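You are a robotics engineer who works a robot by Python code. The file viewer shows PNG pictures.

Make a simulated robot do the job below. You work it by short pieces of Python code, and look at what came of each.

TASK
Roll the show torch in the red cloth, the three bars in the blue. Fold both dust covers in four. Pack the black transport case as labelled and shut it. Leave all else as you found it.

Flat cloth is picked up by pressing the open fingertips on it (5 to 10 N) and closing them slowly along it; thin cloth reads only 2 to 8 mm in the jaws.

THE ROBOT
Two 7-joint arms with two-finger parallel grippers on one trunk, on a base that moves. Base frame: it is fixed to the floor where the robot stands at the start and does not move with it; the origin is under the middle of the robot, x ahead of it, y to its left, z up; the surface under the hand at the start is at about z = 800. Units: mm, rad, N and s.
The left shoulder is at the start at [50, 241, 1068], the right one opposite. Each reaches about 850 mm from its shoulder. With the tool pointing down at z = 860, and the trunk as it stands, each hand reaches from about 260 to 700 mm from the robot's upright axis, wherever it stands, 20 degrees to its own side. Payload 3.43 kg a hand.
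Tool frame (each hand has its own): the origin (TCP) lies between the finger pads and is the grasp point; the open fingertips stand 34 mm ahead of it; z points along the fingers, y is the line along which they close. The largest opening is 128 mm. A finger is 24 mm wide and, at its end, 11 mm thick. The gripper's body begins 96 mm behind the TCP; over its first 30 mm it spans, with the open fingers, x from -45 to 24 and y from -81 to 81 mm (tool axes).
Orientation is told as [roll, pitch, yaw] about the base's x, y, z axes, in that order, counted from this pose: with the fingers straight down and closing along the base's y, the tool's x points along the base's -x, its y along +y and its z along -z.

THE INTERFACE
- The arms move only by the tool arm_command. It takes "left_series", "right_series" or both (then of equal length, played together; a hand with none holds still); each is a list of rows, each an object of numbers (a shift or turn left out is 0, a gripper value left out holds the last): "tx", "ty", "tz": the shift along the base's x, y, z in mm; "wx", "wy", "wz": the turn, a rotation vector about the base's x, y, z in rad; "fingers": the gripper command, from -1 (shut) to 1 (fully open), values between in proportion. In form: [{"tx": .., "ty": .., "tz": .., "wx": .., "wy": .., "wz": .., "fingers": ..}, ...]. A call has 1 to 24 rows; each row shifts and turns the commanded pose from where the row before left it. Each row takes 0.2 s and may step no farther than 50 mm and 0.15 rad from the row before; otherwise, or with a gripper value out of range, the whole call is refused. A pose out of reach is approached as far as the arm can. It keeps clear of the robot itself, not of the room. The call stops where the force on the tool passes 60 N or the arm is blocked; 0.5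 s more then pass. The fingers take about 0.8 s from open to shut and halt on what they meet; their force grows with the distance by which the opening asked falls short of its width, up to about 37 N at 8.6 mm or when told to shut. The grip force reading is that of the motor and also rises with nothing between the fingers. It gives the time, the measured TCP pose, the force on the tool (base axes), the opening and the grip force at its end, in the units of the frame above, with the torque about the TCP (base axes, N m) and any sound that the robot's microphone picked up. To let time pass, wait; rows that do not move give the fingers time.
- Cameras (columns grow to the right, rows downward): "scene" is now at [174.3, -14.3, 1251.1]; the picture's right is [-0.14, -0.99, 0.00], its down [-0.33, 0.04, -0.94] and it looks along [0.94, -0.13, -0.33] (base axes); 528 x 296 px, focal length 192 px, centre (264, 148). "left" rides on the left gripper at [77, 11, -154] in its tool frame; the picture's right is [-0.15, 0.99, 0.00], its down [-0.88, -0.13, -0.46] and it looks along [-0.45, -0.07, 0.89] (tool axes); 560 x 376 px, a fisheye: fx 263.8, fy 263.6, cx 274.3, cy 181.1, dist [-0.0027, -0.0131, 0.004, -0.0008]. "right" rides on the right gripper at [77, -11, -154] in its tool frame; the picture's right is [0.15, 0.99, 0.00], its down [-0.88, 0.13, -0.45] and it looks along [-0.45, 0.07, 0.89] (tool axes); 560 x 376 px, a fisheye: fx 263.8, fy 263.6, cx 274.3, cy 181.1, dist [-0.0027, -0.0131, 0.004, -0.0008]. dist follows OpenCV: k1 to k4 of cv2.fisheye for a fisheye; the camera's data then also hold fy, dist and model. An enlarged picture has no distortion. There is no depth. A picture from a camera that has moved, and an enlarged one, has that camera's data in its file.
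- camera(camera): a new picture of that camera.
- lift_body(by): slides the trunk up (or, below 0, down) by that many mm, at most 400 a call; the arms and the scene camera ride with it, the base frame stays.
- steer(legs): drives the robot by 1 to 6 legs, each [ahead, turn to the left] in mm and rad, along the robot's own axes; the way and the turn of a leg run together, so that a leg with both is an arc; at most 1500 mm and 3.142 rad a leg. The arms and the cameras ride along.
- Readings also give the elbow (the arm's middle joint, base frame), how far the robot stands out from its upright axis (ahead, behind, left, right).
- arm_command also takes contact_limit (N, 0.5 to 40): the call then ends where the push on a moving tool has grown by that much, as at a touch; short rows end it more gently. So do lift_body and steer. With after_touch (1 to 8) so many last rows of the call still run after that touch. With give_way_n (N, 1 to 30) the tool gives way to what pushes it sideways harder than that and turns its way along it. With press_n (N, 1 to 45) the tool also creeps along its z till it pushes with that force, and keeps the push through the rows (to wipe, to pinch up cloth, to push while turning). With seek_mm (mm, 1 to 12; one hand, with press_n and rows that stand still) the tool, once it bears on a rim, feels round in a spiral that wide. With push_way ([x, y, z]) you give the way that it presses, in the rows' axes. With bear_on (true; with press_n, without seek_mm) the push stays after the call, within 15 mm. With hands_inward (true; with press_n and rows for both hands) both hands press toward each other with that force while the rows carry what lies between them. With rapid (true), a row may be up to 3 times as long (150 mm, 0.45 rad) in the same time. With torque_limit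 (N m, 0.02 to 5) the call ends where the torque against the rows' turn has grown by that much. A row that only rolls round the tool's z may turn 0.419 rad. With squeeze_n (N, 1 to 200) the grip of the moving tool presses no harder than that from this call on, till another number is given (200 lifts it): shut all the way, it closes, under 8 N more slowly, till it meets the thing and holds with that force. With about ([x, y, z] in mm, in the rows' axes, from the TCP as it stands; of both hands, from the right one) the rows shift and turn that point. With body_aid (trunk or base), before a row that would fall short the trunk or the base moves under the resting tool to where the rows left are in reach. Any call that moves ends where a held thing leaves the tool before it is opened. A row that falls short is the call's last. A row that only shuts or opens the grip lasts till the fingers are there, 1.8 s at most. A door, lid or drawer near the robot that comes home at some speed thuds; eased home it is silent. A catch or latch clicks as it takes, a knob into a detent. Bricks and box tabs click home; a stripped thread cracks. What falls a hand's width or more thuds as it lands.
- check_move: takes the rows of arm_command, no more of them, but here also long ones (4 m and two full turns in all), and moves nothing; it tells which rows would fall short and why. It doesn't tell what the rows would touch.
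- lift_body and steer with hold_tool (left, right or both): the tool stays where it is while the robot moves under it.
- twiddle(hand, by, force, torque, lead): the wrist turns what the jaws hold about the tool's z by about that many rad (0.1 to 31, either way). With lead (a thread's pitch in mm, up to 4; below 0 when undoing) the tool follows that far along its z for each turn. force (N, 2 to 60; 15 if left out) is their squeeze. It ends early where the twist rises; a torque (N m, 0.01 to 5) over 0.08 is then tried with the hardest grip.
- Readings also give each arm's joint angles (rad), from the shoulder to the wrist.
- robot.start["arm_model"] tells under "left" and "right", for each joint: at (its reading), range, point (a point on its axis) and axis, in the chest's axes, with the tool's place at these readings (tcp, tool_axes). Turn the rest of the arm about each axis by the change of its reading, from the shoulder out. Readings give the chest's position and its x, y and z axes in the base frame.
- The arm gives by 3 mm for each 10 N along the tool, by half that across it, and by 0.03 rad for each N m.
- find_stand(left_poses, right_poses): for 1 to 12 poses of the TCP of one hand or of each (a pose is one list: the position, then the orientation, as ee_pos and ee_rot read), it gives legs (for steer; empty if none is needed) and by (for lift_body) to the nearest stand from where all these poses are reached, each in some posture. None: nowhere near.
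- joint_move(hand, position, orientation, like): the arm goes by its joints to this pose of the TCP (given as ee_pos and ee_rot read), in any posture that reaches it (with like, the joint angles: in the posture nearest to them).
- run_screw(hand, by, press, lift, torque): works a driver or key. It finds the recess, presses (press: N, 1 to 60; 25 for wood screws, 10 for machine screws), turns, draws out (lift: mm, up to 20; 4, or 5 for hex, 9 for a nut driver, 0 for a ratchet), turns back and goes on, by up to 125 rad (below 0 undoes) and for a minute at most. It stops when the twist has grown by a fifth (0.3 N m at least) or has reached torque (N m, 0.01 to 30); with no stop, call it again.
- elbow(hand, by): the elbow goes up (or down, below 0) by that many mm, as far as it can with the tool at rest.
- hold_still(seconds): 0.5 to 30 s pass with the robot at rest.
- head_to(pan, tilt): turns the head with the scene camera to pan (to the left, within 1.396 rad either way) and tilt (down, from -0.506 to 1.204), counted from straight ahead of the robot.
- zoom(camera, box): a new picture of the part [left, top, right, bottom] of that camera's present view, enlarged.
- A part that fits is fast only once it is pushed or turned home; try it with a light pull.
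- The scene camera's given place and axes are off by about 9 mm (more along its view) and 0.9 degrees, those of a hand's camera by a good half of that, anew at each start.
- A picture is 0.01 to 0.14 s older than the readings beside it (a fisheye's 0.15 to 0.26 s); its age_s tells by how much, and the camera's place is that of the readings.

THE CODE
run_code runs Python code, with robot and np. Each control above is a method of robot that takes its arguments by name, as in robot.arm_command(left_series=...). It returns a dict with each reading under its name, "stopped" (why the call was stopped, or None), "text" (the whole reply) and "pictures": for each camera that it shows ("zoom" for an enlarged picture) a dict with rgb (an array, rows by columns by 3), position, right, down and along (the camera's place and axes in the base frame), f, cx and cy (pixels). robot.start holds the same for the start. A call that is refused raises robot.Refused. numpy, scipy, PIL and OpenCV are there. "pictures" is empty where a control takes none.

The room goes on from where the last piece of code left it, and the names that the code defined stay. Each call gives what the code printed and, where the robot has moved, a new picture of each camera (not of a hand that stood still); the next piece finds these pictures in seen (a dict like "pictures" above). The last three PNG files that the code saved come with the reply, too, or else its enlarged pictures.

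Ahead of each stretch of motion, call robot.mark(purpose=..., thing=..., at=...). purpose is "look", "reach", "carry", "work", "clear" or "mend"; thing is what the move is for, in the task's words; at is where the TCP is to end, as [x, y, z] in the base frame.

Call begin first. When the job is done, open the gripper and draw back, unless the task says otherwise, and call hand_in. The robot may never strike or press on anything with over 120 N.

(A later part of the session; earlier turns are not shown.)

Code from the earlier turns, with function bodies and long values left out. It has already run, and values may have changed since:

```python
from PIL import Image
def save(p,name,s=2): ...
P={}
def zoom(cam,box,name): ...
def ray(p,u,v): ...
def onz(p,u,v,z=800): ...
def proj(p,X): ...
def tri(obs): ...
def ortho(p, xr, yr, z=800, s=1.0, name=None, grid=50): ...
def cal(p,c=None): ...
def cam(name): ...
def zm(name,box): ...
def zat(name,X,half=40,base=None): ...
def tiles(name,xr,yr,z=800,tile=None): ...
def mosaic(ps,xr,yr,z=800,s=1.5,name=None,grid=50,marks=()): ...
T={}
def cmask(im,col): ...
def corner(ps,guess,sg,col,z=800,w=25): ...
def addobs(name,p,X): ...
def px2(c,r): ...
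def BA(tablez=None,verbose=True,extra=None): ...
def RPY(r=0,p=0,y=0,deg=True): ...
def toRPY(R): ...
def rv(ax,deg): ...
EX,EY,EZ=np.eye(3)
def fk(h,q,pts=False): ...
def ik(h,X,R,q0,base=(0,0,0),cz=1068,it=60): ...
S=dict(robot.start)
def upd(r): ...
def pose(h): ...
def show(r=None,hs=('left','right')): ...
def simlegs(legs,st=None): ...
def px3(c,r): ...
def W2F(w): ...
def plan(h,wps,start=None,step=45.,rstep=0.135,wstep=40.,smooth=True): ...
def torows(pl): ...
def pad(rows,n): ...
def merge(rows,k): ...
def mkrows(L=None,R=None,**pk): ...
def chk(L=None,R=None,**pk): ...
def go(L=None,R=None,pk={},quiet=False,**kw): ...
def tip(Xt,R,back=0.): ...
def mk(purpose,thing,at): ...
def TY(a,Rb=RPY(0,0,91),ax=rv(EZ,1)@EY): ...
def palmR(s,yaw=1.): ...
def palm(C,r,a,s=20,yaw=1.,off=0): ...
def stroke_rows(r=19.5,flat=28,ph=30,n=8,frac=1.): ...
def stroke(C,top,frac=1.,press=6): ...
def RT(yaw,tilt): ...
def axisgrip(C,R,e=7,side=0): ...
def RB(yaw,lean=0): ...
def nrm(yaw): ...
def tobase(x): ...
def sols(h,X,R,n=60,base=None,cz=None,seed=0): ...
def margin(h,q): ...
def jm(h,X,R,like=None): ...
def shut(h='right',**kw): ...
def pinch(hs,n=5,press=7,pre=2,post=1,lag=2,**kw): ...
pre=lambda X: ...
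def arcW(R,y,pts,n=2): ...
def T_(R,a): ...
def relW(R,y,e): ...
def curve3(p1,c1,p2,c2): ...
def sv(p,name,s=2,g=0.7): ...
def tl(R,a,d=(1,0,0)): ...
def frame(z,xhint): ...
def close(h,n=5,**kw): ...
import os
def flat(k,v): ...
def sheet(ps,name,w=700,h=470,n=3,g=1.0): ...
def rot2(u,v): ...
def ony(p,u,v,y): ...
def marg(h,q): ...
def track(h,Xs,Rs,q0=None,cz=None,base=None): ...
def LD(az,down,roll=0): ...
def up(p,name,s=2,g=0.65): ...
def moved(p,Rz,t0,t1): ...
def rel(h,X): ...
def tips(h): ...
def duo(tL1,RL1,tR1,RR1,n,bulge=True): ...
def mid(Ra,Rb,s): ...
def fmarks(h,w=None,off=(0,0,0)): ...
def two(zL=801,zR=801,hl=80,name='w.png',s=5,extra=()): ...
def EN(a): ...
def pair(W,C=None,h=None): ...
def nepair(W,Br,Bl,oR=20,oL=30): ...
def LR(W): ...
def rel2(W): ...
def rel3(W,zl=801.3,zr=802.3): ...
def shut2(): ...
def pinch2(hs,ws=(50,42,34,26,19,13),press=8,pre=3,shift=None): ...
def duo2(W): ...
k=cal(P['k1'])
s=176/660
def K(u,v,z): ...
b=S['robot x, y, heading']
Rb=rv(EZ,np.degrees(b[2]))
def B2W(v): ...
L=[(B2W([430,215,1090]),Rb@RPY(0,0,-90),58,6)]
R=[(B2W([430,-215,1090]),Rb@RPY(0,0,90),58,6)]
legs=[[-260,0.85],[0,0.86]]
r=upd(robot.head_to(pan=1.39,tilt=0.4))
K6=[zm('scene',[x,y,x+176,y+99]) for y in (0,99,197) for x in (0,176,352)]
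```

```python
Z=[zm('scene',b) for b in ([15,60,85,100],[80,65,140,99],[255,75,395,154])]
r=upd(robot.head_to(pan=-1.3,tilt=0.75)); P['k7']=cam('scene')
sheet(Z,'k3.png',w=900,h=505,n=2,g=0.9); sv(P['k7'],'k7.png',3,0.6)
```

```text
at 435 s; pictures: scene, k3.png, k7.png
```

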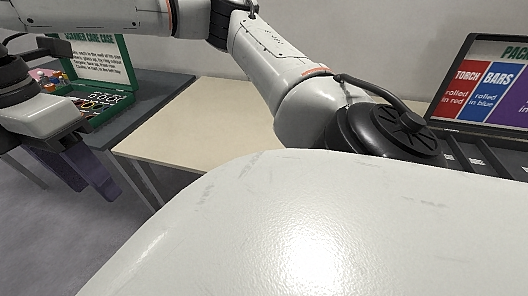

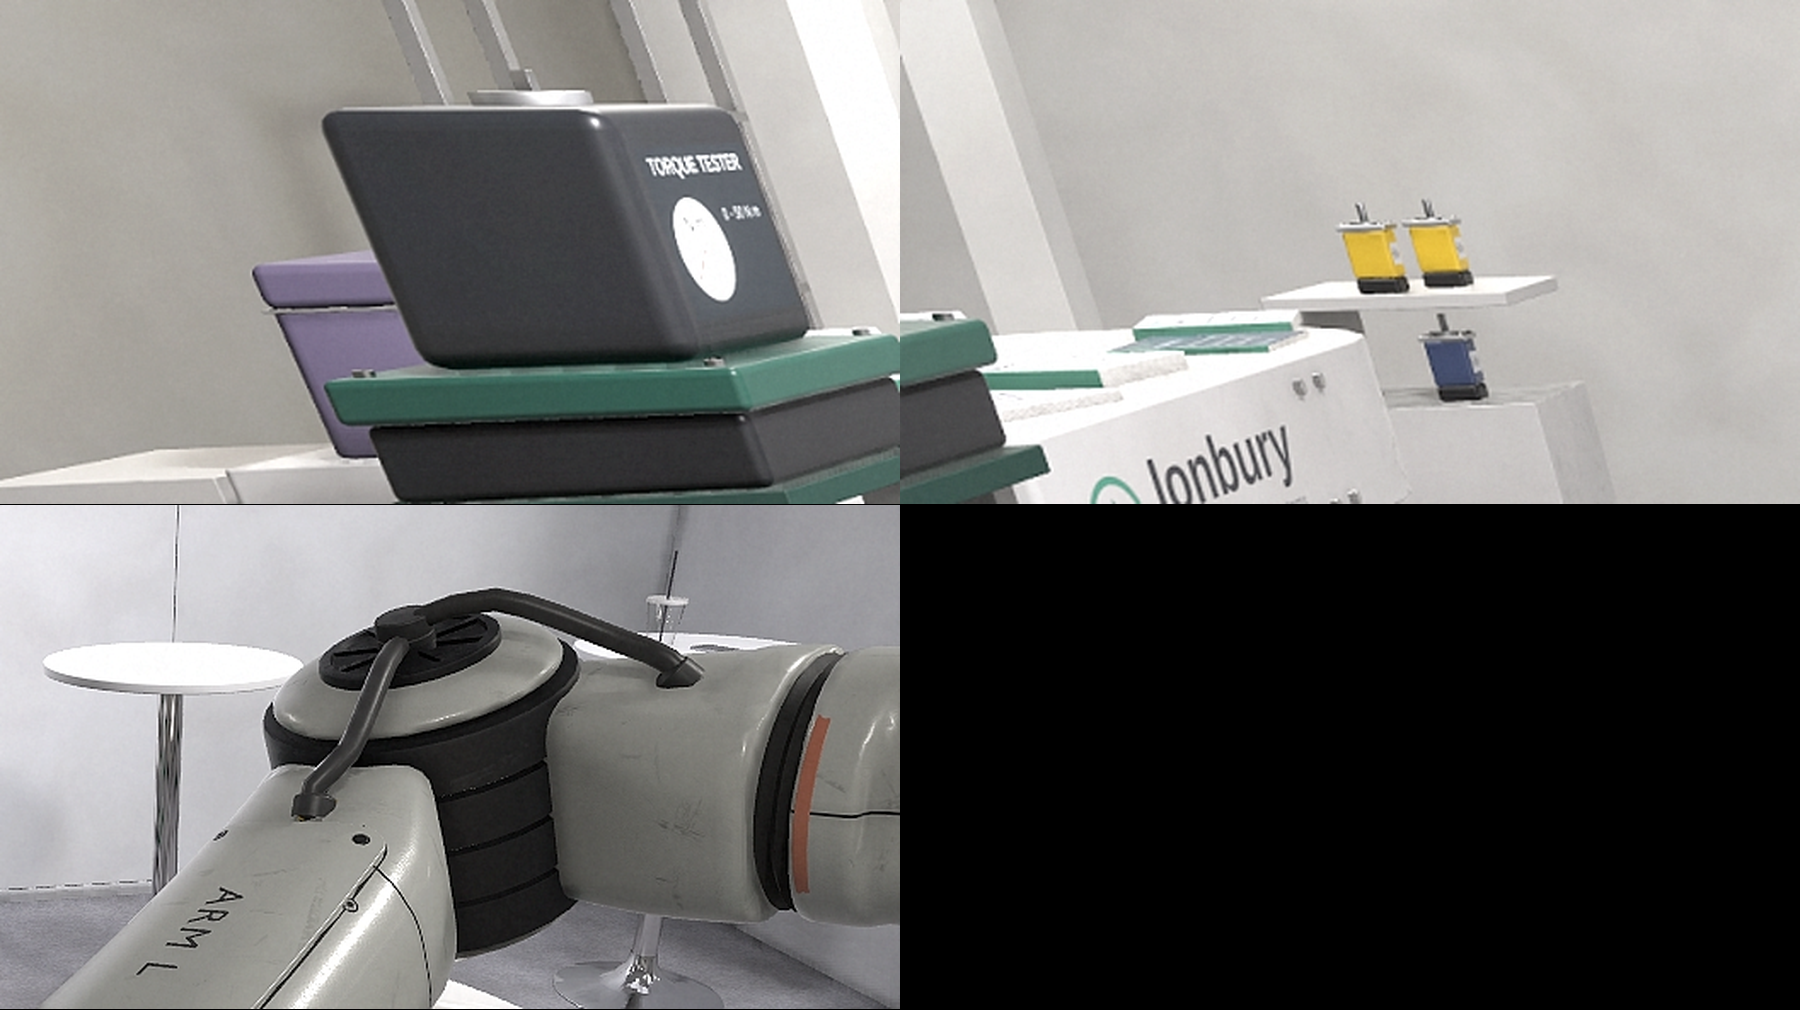

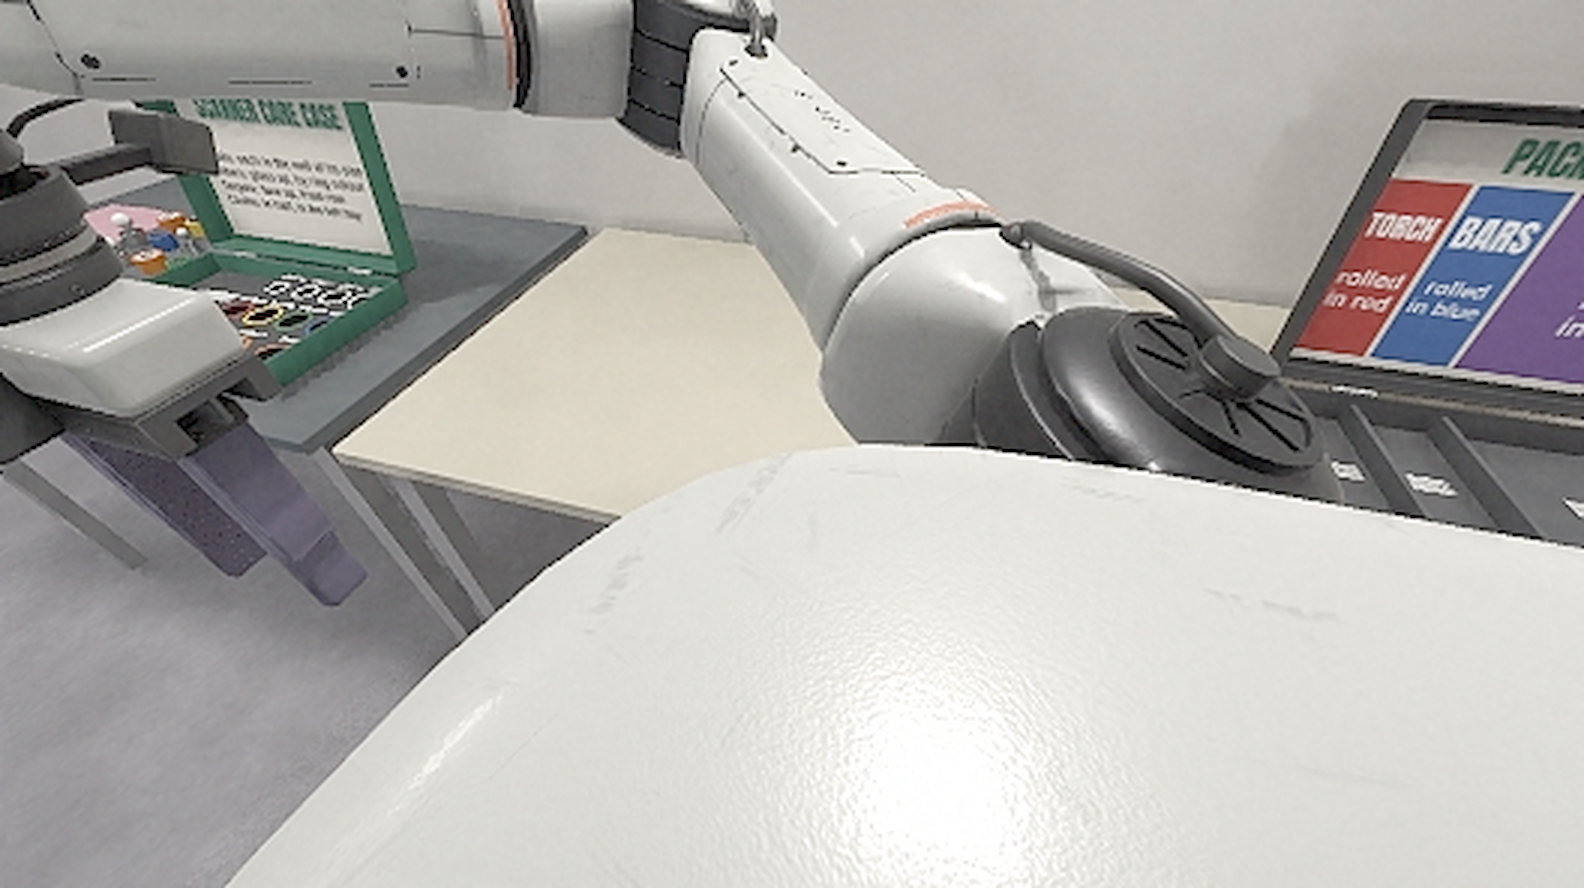

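```python
legs=[[1400,-0.021],[360,0],[290,-1.571]]; print(simlegs(legs))
upd(robot.head_to(pan=0,tilt=0.85))
mk('look','green cloth, perhaps the second dust cover',[480,2430,1090])
r=upd(robot.steer(legs=legs)); show(r)
T['g']=tiles('scene',(280,800),(2150,2650)); mosaic(T['g'],(270,830),(2130,2690),z=801,name='v.png',s=2)
P['g5']=zat('scene',[490,2430,820],75); sv(P['g5'],'g5.png',3,0.8)
```

```text
[2.79378917e+01 2.39592747e+03 2.22044605e-16]
  > cut short: leg 3
left [ 483.7 2614.1 1089.1] rpy [  0.3   0.4 -91.8] F [-0.6, -0.6, 0.4] w 59.3 g 0.1 q [ 1.95  0.83 -1.66  1.85  1.86 -1.68 -0.55] el [318.0, 2862.1, 1287.0]
right [ 469.5 2186.  1090.1] rpy [ 0.  -0.3 87.9] F [-0.3, -1.1, 0.1] w 58.9 g 0.2 q [ 1.88  0.84 -1.58  1.85  1.83 -1.72 -0.53] el [294.0, 1946.0, 1274.0]
t 449.8 base [47.2, 2413.1, -0.022] chest z 1207.2
at 450 s; pictures: scene, right, left, v.png, g5.png
```

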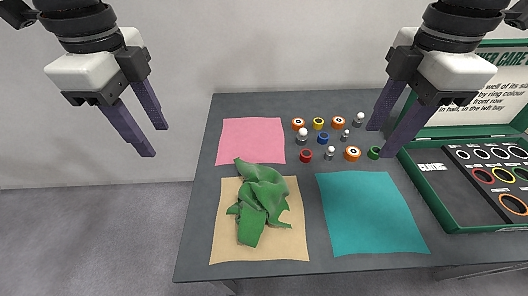

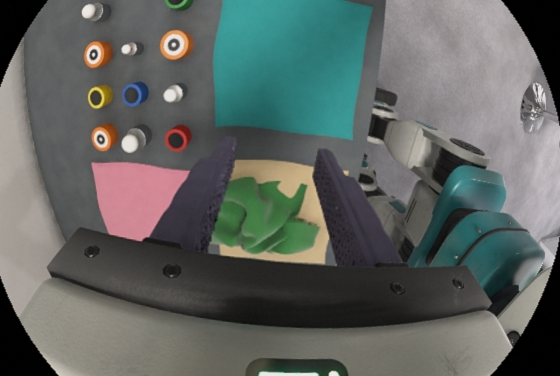

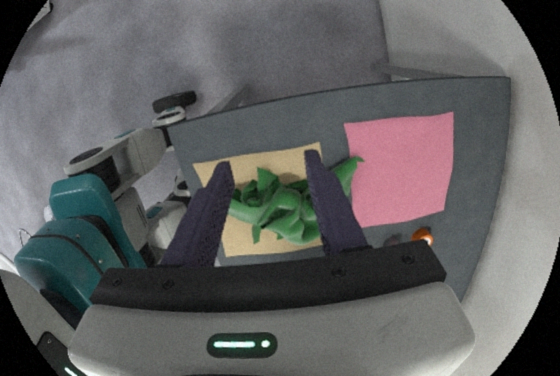

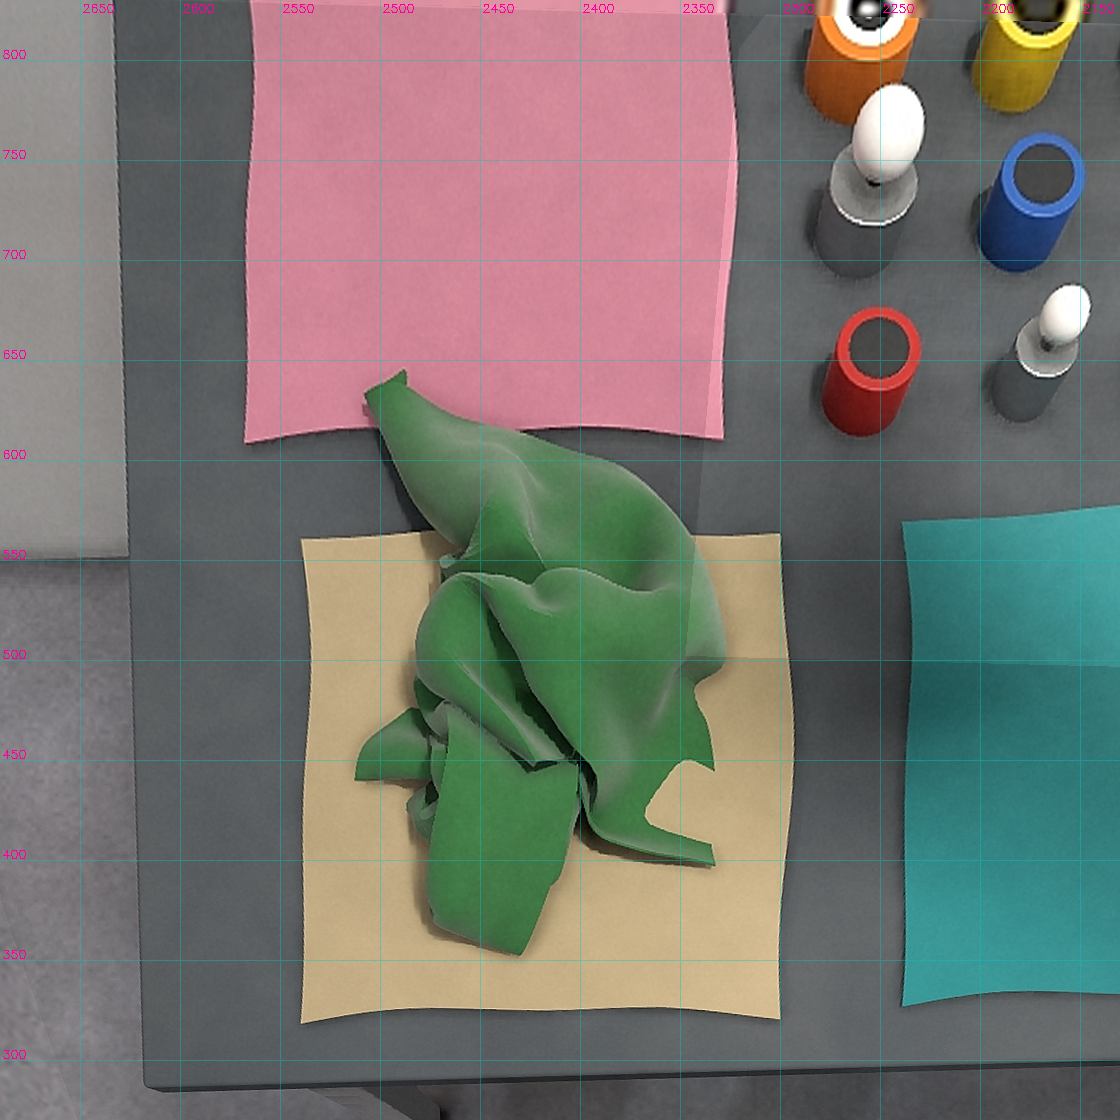

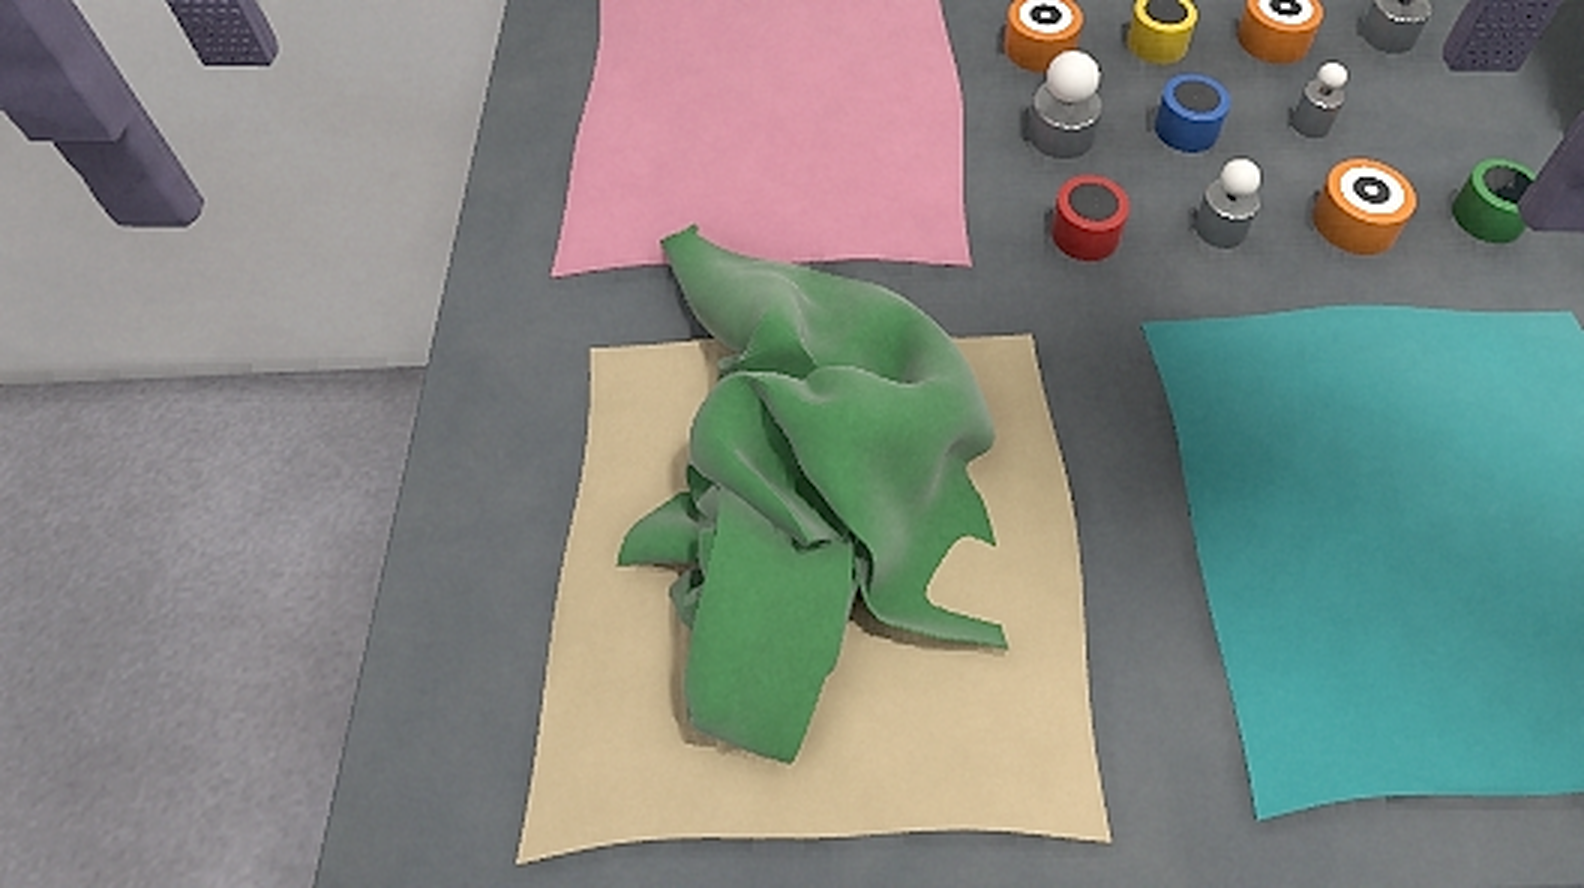

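```python
print(r['text'][:400]); print(r['stopped'])
P['u0']=zat('scene',[480,2430,820],48); P['u1']=zat('left',[490,2430,820],85); P['u2']=zat('right',[490,2430,820],75)
def rots(p,name,k,s=2,g=0.75):
    im=np.rot90(np.asarray(p['rgb']),k); Image.fromarray((255*(im/255.)**g).astype(np.uint8)).resize((im.shape[1]*s,im.shape[0]*s),Image.LANCZOS).save(name)
sv(P['u0'],'u0.png',3,0.75); sv(P['u1'],'u1.png',2,0.7); sv(P['u2'],'u2.png',2,0.7)
```

```text
clock: 449.8
left_ee_pos: [483.7, 2614.1, 1089.1]
left_ee_rot: [0.005, 0.007, -1.602]
left_force: [-0.6, -0.6, 0.4]
left_torque: [0.14, -0.11, 0.02]
left_width: 59.3
left_grip_force: 0.1
left_joint angles: [1.946, 0.831, -1.665, 1.85, 1.857, -1.681, -0.552]
left_elbow: [318.0, 2862.1, 1287.0]
right_ee_pos: [469.5, 2186.0, 1090.1]
right_ee_rot: [0.0, -0.005, 1.534]
right_force: [-0.3, -1.1, 0.1]
ri
None
at 450 s; pictures: u0.png, u1.png, u2.png
```

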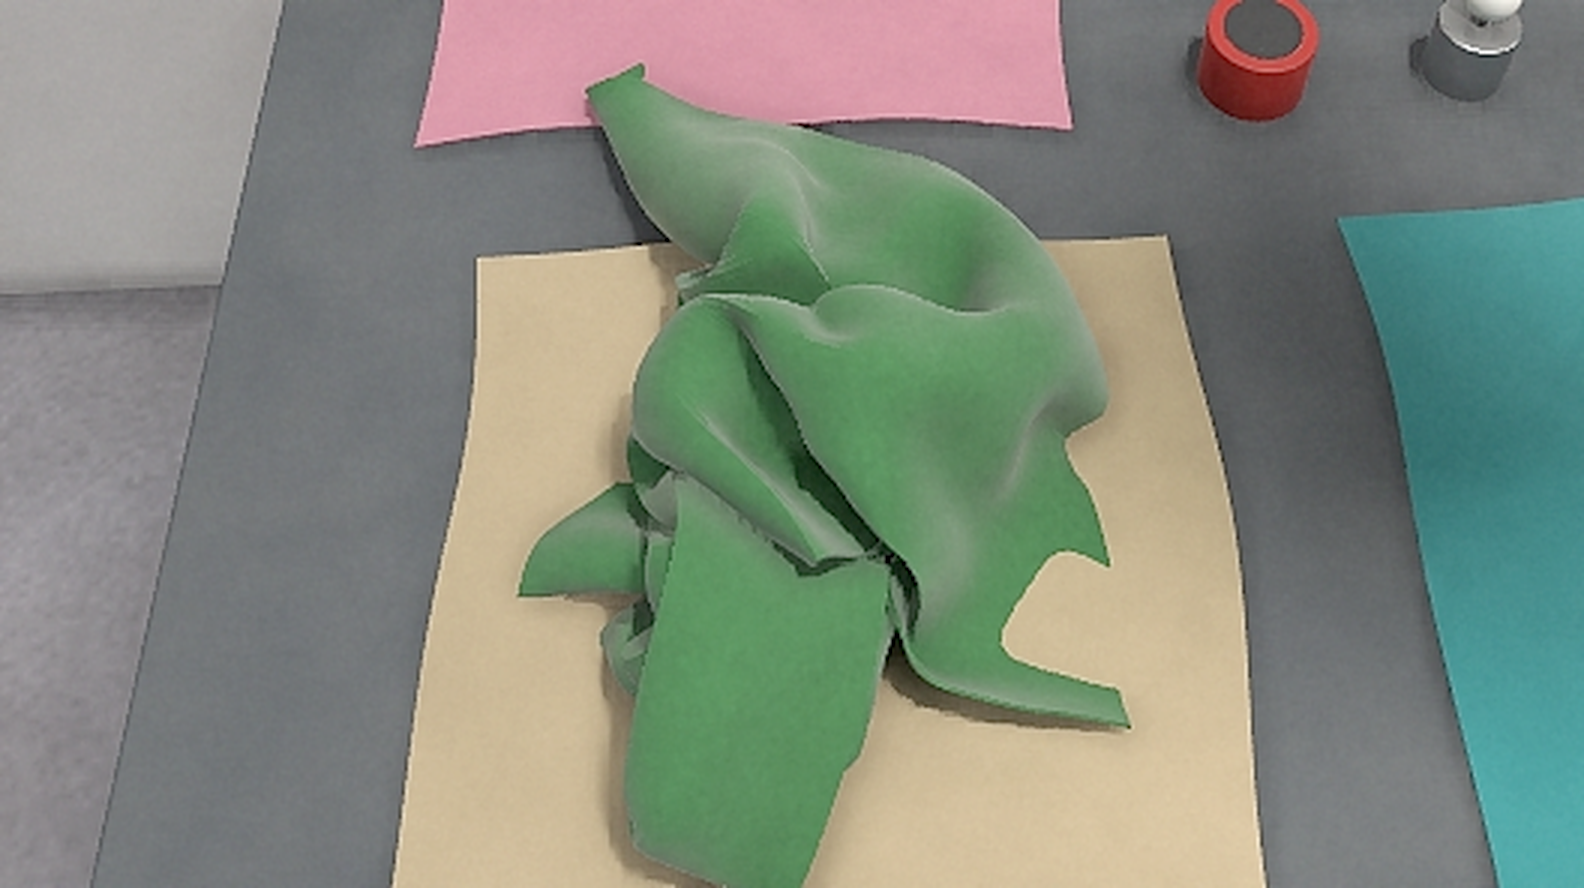

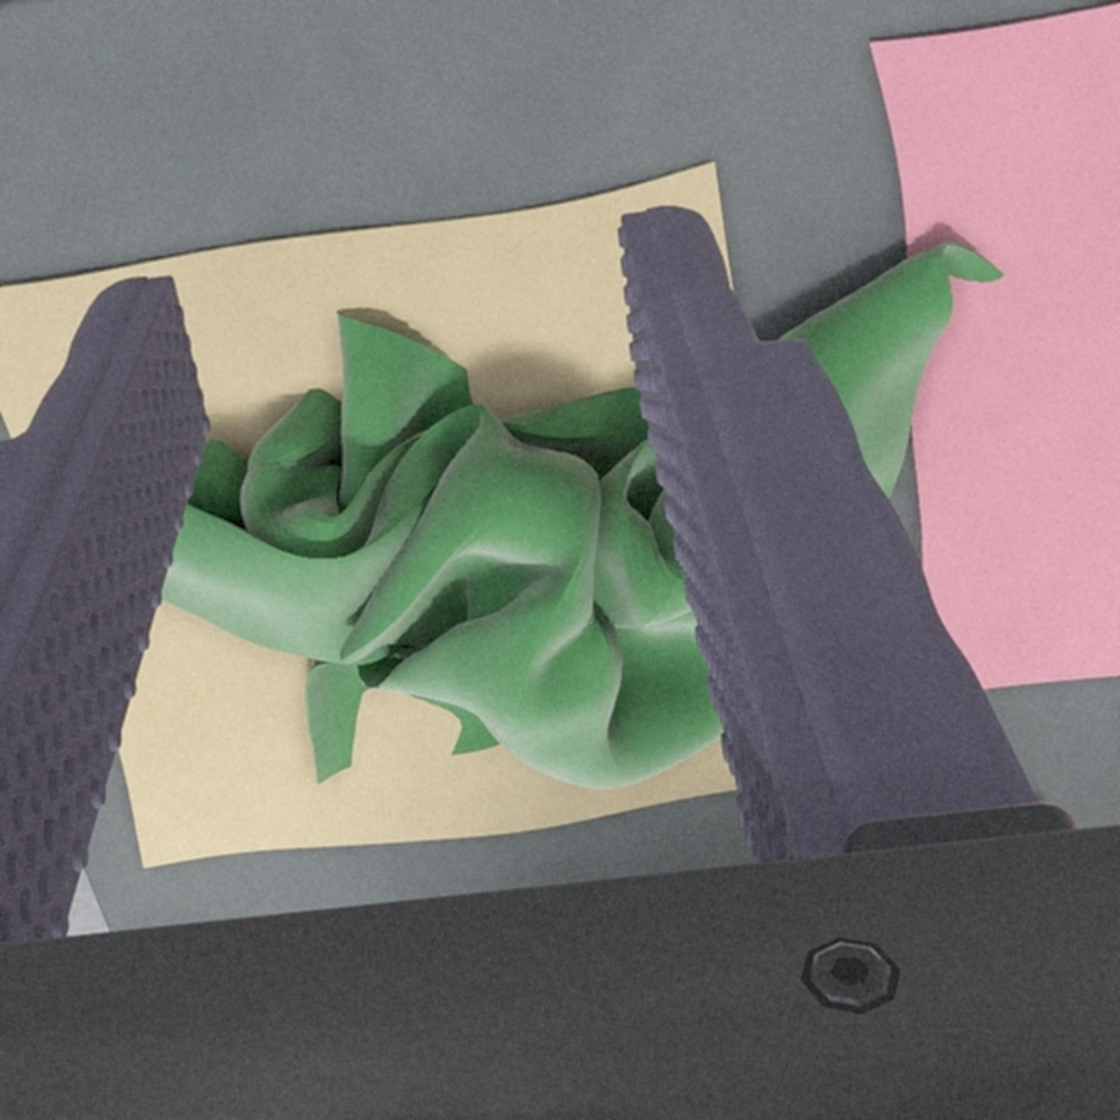

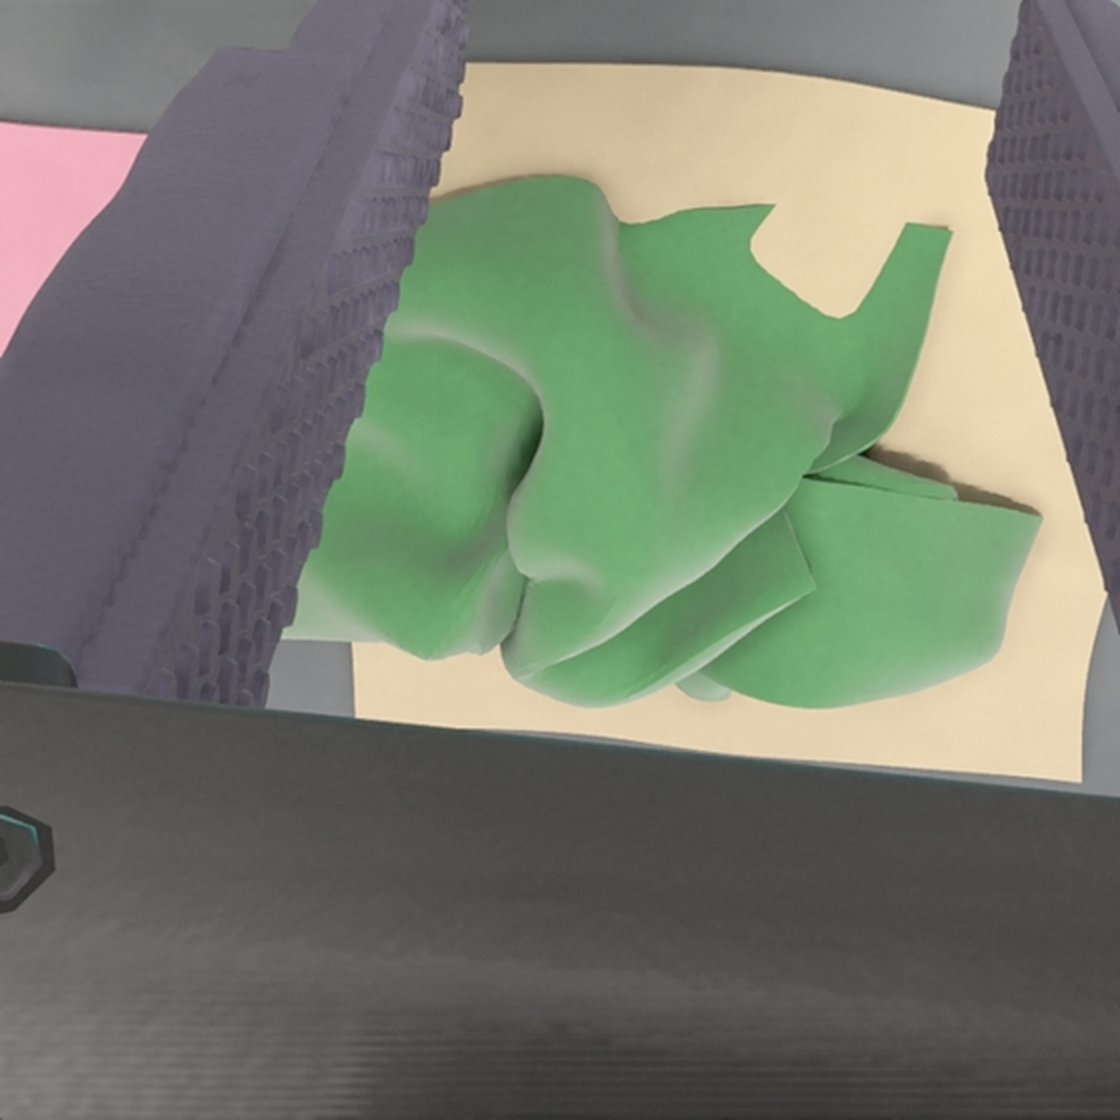

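```python
r=upd(robot.head_to(pan=-1.2,tilt=0.42)); P['k8']=cam('scene'); sv(P['k8'],'k8.png',3,0.6)
sheet([cam('left'),cam('right')],'q.png',w=980,h=660,n=2,g=0.6)
```

```text
at 452 s; pictures: scene, k8.png, q.png
```

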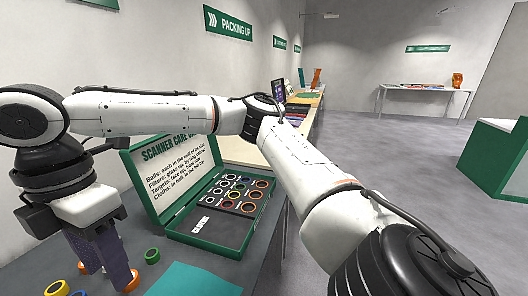

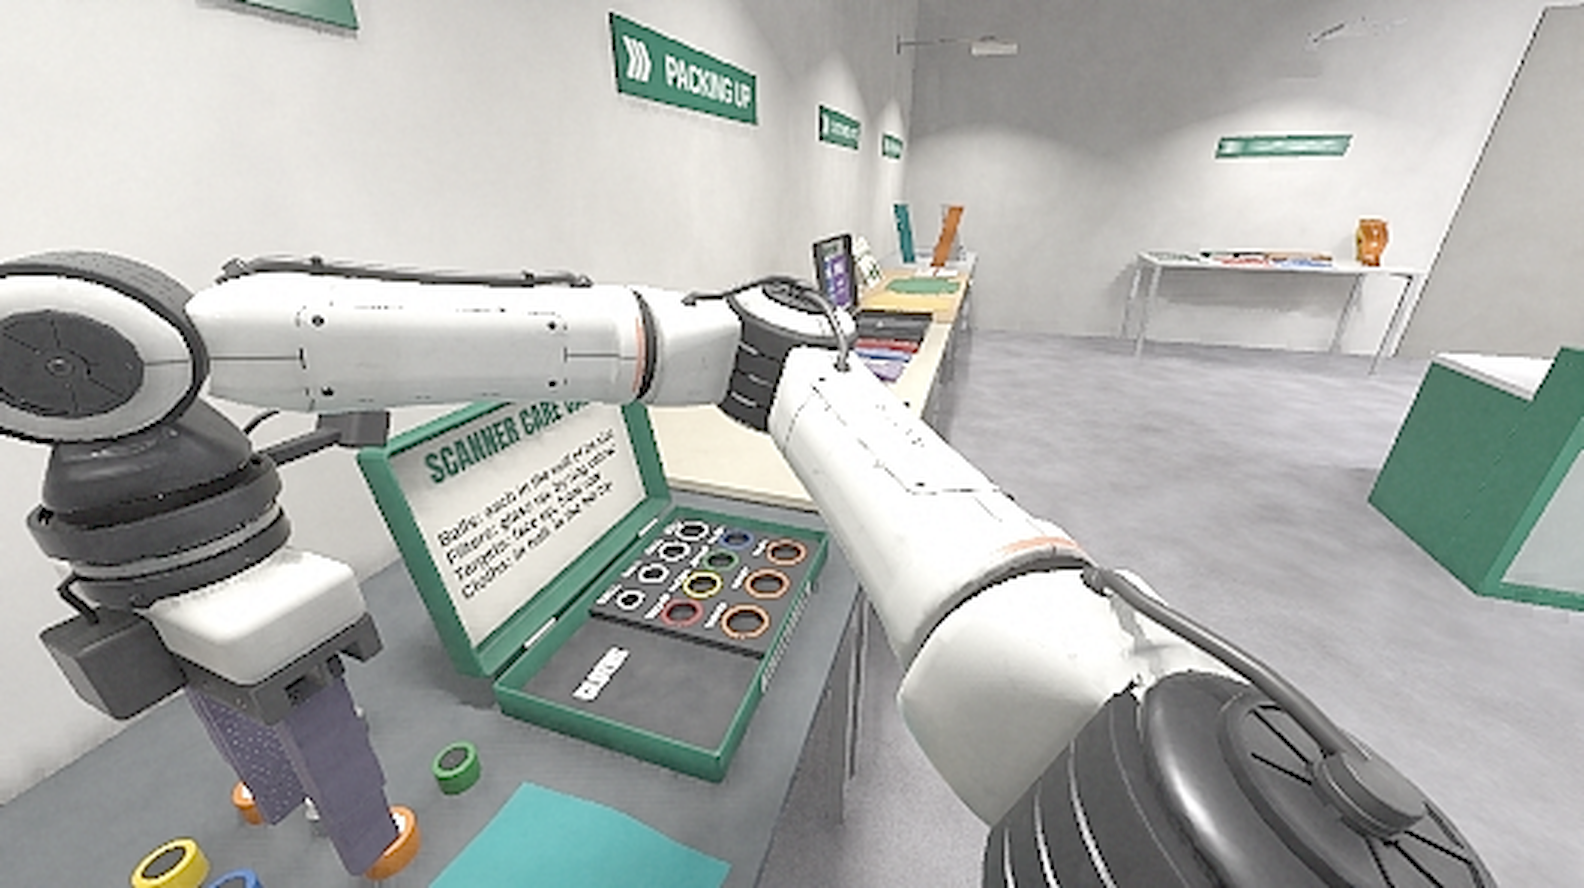

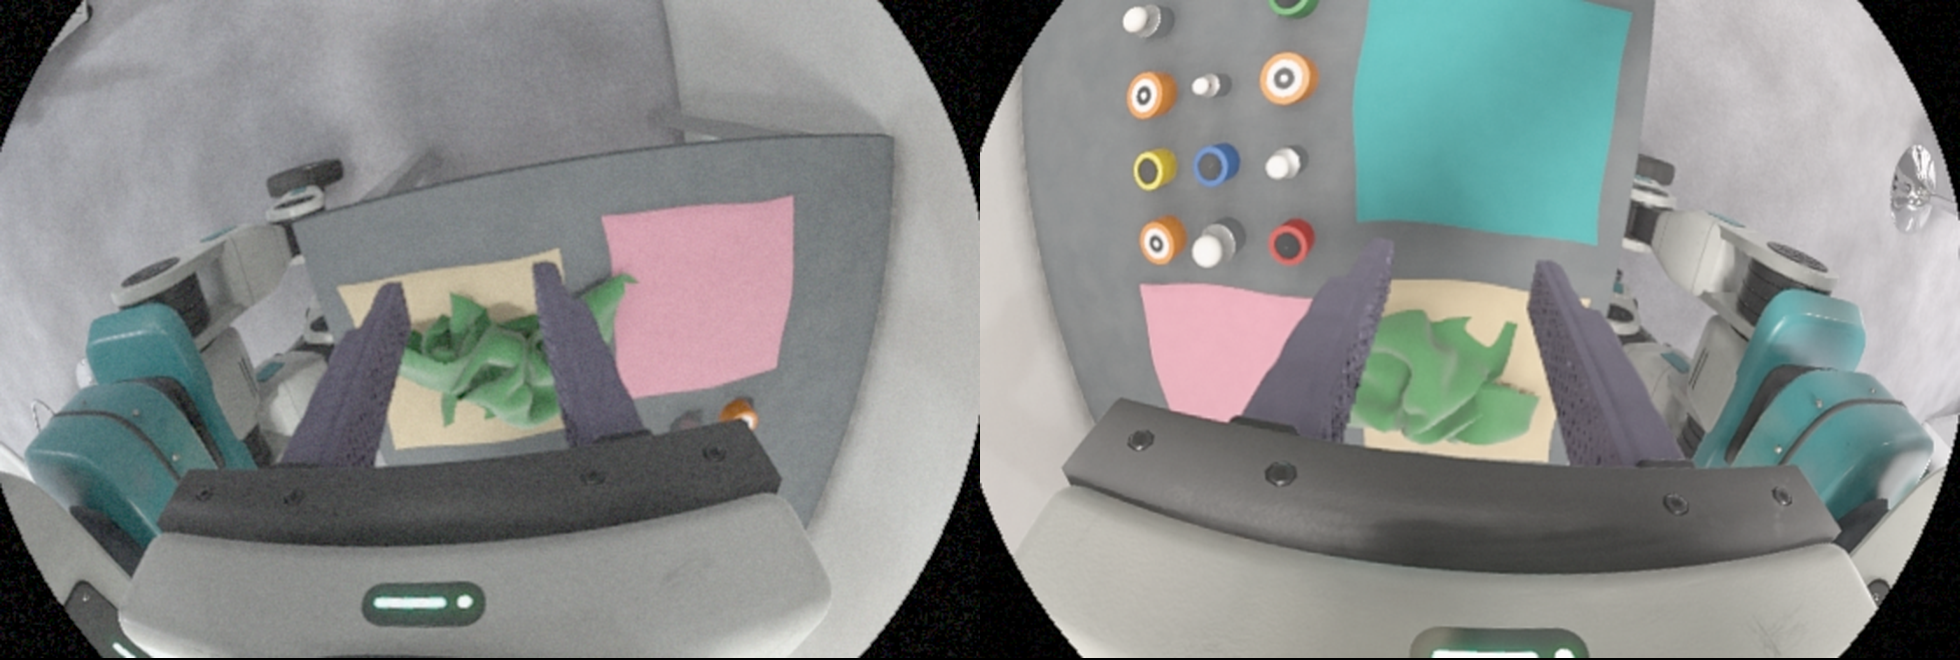

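```python
upd(robot.head_to(pan=0,tilt=0.9))
u0,u1,u2=cal(P['u0']),cal(P['u1']),cal(P['u2'])
def t3(nm,*obs): 
    X,e_=tri([(p,u/s,v/s) for p,s,u,v in obs]); print(nm,np.round(X,1),e_); return X
t3('tan far left',(u0,3,477,258),(u1,2,715,161))
t3('pink near left',(u0,3,415,147),(u1,2,870,41))
A=t3('A',(u0,3,1130,728),(u1,2,319,783),(u2,2,951,231))
t3('A2',(u0,3,1119,689),(u1,2,351,767),(u2,2,906,223))
t3('A3',(u0,3,1110,566),(u1,2,453,754),(u2,2,775,204))
B=t3('B',(u0,3,643,64),(u1,2,1003,275))
t3('B bend',(u0,3,587,92),(u1,2,947,243))
Cq=t3('C',(u0,3,519,596),(u1,2,338,311))
t3('fold tip',(u0,3,818,562),(u1,2,342,658),(u2,2,815,590))
t3('bay',(u0,3,1065,436),(u2,2,622,222))
P['u3']=zat('left',B,25); P['u4']=zat('scene',B,12); P['u5']=zat('right',A+[30,20,0],35); P['u6']=zat('scene',A+[30,20,0],20)
sheet([P['u3'],P['u4'],P['u5'],P['u6']],'q.png',w=900,h=700,n=2,g=0.75)
```

```text
tan far left [ 559.7 2539.4  802.1] [0.1, 0.1]
pink near left [ 607.3 2567.6  802.4] [0.0, 0.0]
A [ 395.3 2333.4  807.8] [0.5, 0.5, 0.1]
A2 [ 407.4 2334.7  803.3] [0.3, 0.2, 0.3]
A3 [ 444.5 2333.   802.3] [0.4, 0.3, 0.5]
B [ 644.1 2487.3  802.1] [0.1, 0.1]
B bend [ 624.3 2505.4  811.5] [0.5, 0.5]
C [ 439.2 2511.9  803.6] [0.0, 0.0]
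fold tip [ 424.4 2420.8  857.9] [0.1, 0.2, 0.1]
bay [ 486.4 2342.6  803.6] [0.9, 0.9]
at 453 s; pictures: scene, q.png
```

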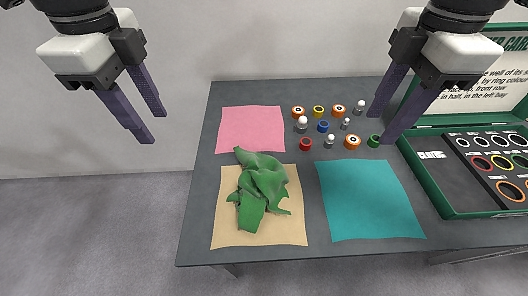

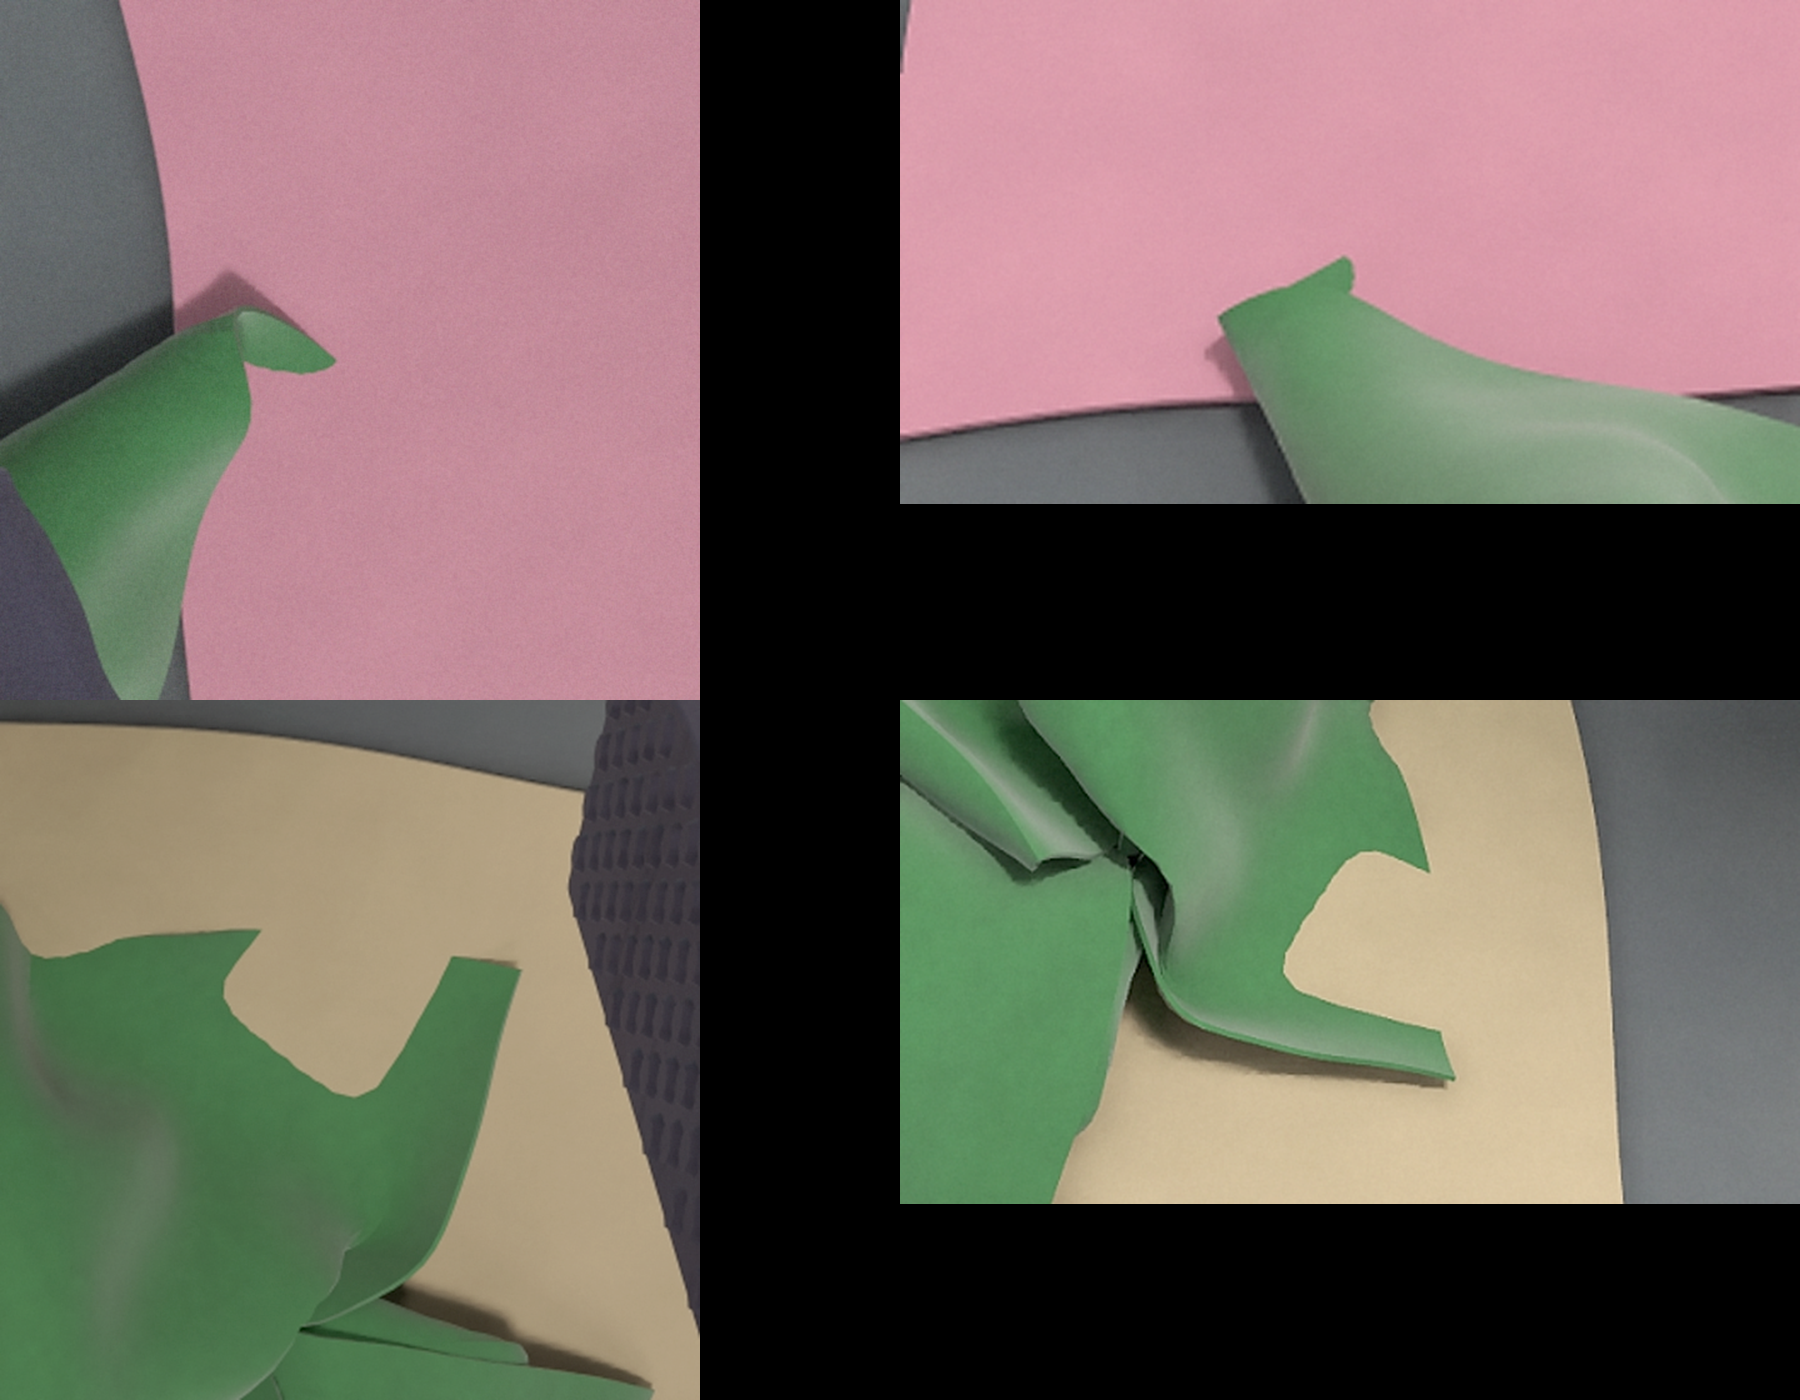

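```python
Rr=RPY(0,0,74); Rl=RPY(0,0,-135); nA=np.array([0.96,-0.276,0])
gR=np.array([411.6,2349,800.]); gL=np.array([606,2484,800.])
L=[(tip(gL+[0,0,50],Rl),Rl,52,8),(None,None,None,1)]; R=[(tip(gR+[0,0,45],Rr),Rr,36,8)]
mk('reach','corners of the second dust cover',tip(gR,Rr))
if chk(L=L,R=R):
    go(L=L,R=R); two(hl=70,s=5.6,zL=808,zR=806); os.remove('tmp.png')
    sheet([zat('left',gL,80),zat('right',gR,80)],'q.png',w=800,h=800,n=2,g=0.7)
```

```text
9 rows (x1): every row is in reach
  > left joints allow a turn about the tool's z of: [1.396, -4.363]
  > right joints allow a turn about the tool's z of: [2.793, -3.142]
left [ 605.6 2484.6  883.2] rpy [ 1.00e-01  0.00e+00 -1.35e+02] F [-0.8, 0.5, -0.9] w 53.2 g 0.0 q [ 1.5   0.26 -1.76  1.13  1.6  -1.35 -1.45] el [409.0, 2703.0, 1183.0]
right [ 410.7 2349.3  878.8] rpy [-0.1  0.1 74. ] F [-1.0, -0.6, 2.6] w 35.7 g 0.1 q [ 1.51  0.4  -1.81  1.94  1.42 -1.35  0.24] el [379.0, 2059.0, 1184.0]
t 455.7 base [47.3, 2413.1, -0.022] chest z 1207.2
at 456 s; pictures: scene, right, left, w.png, q.png
```

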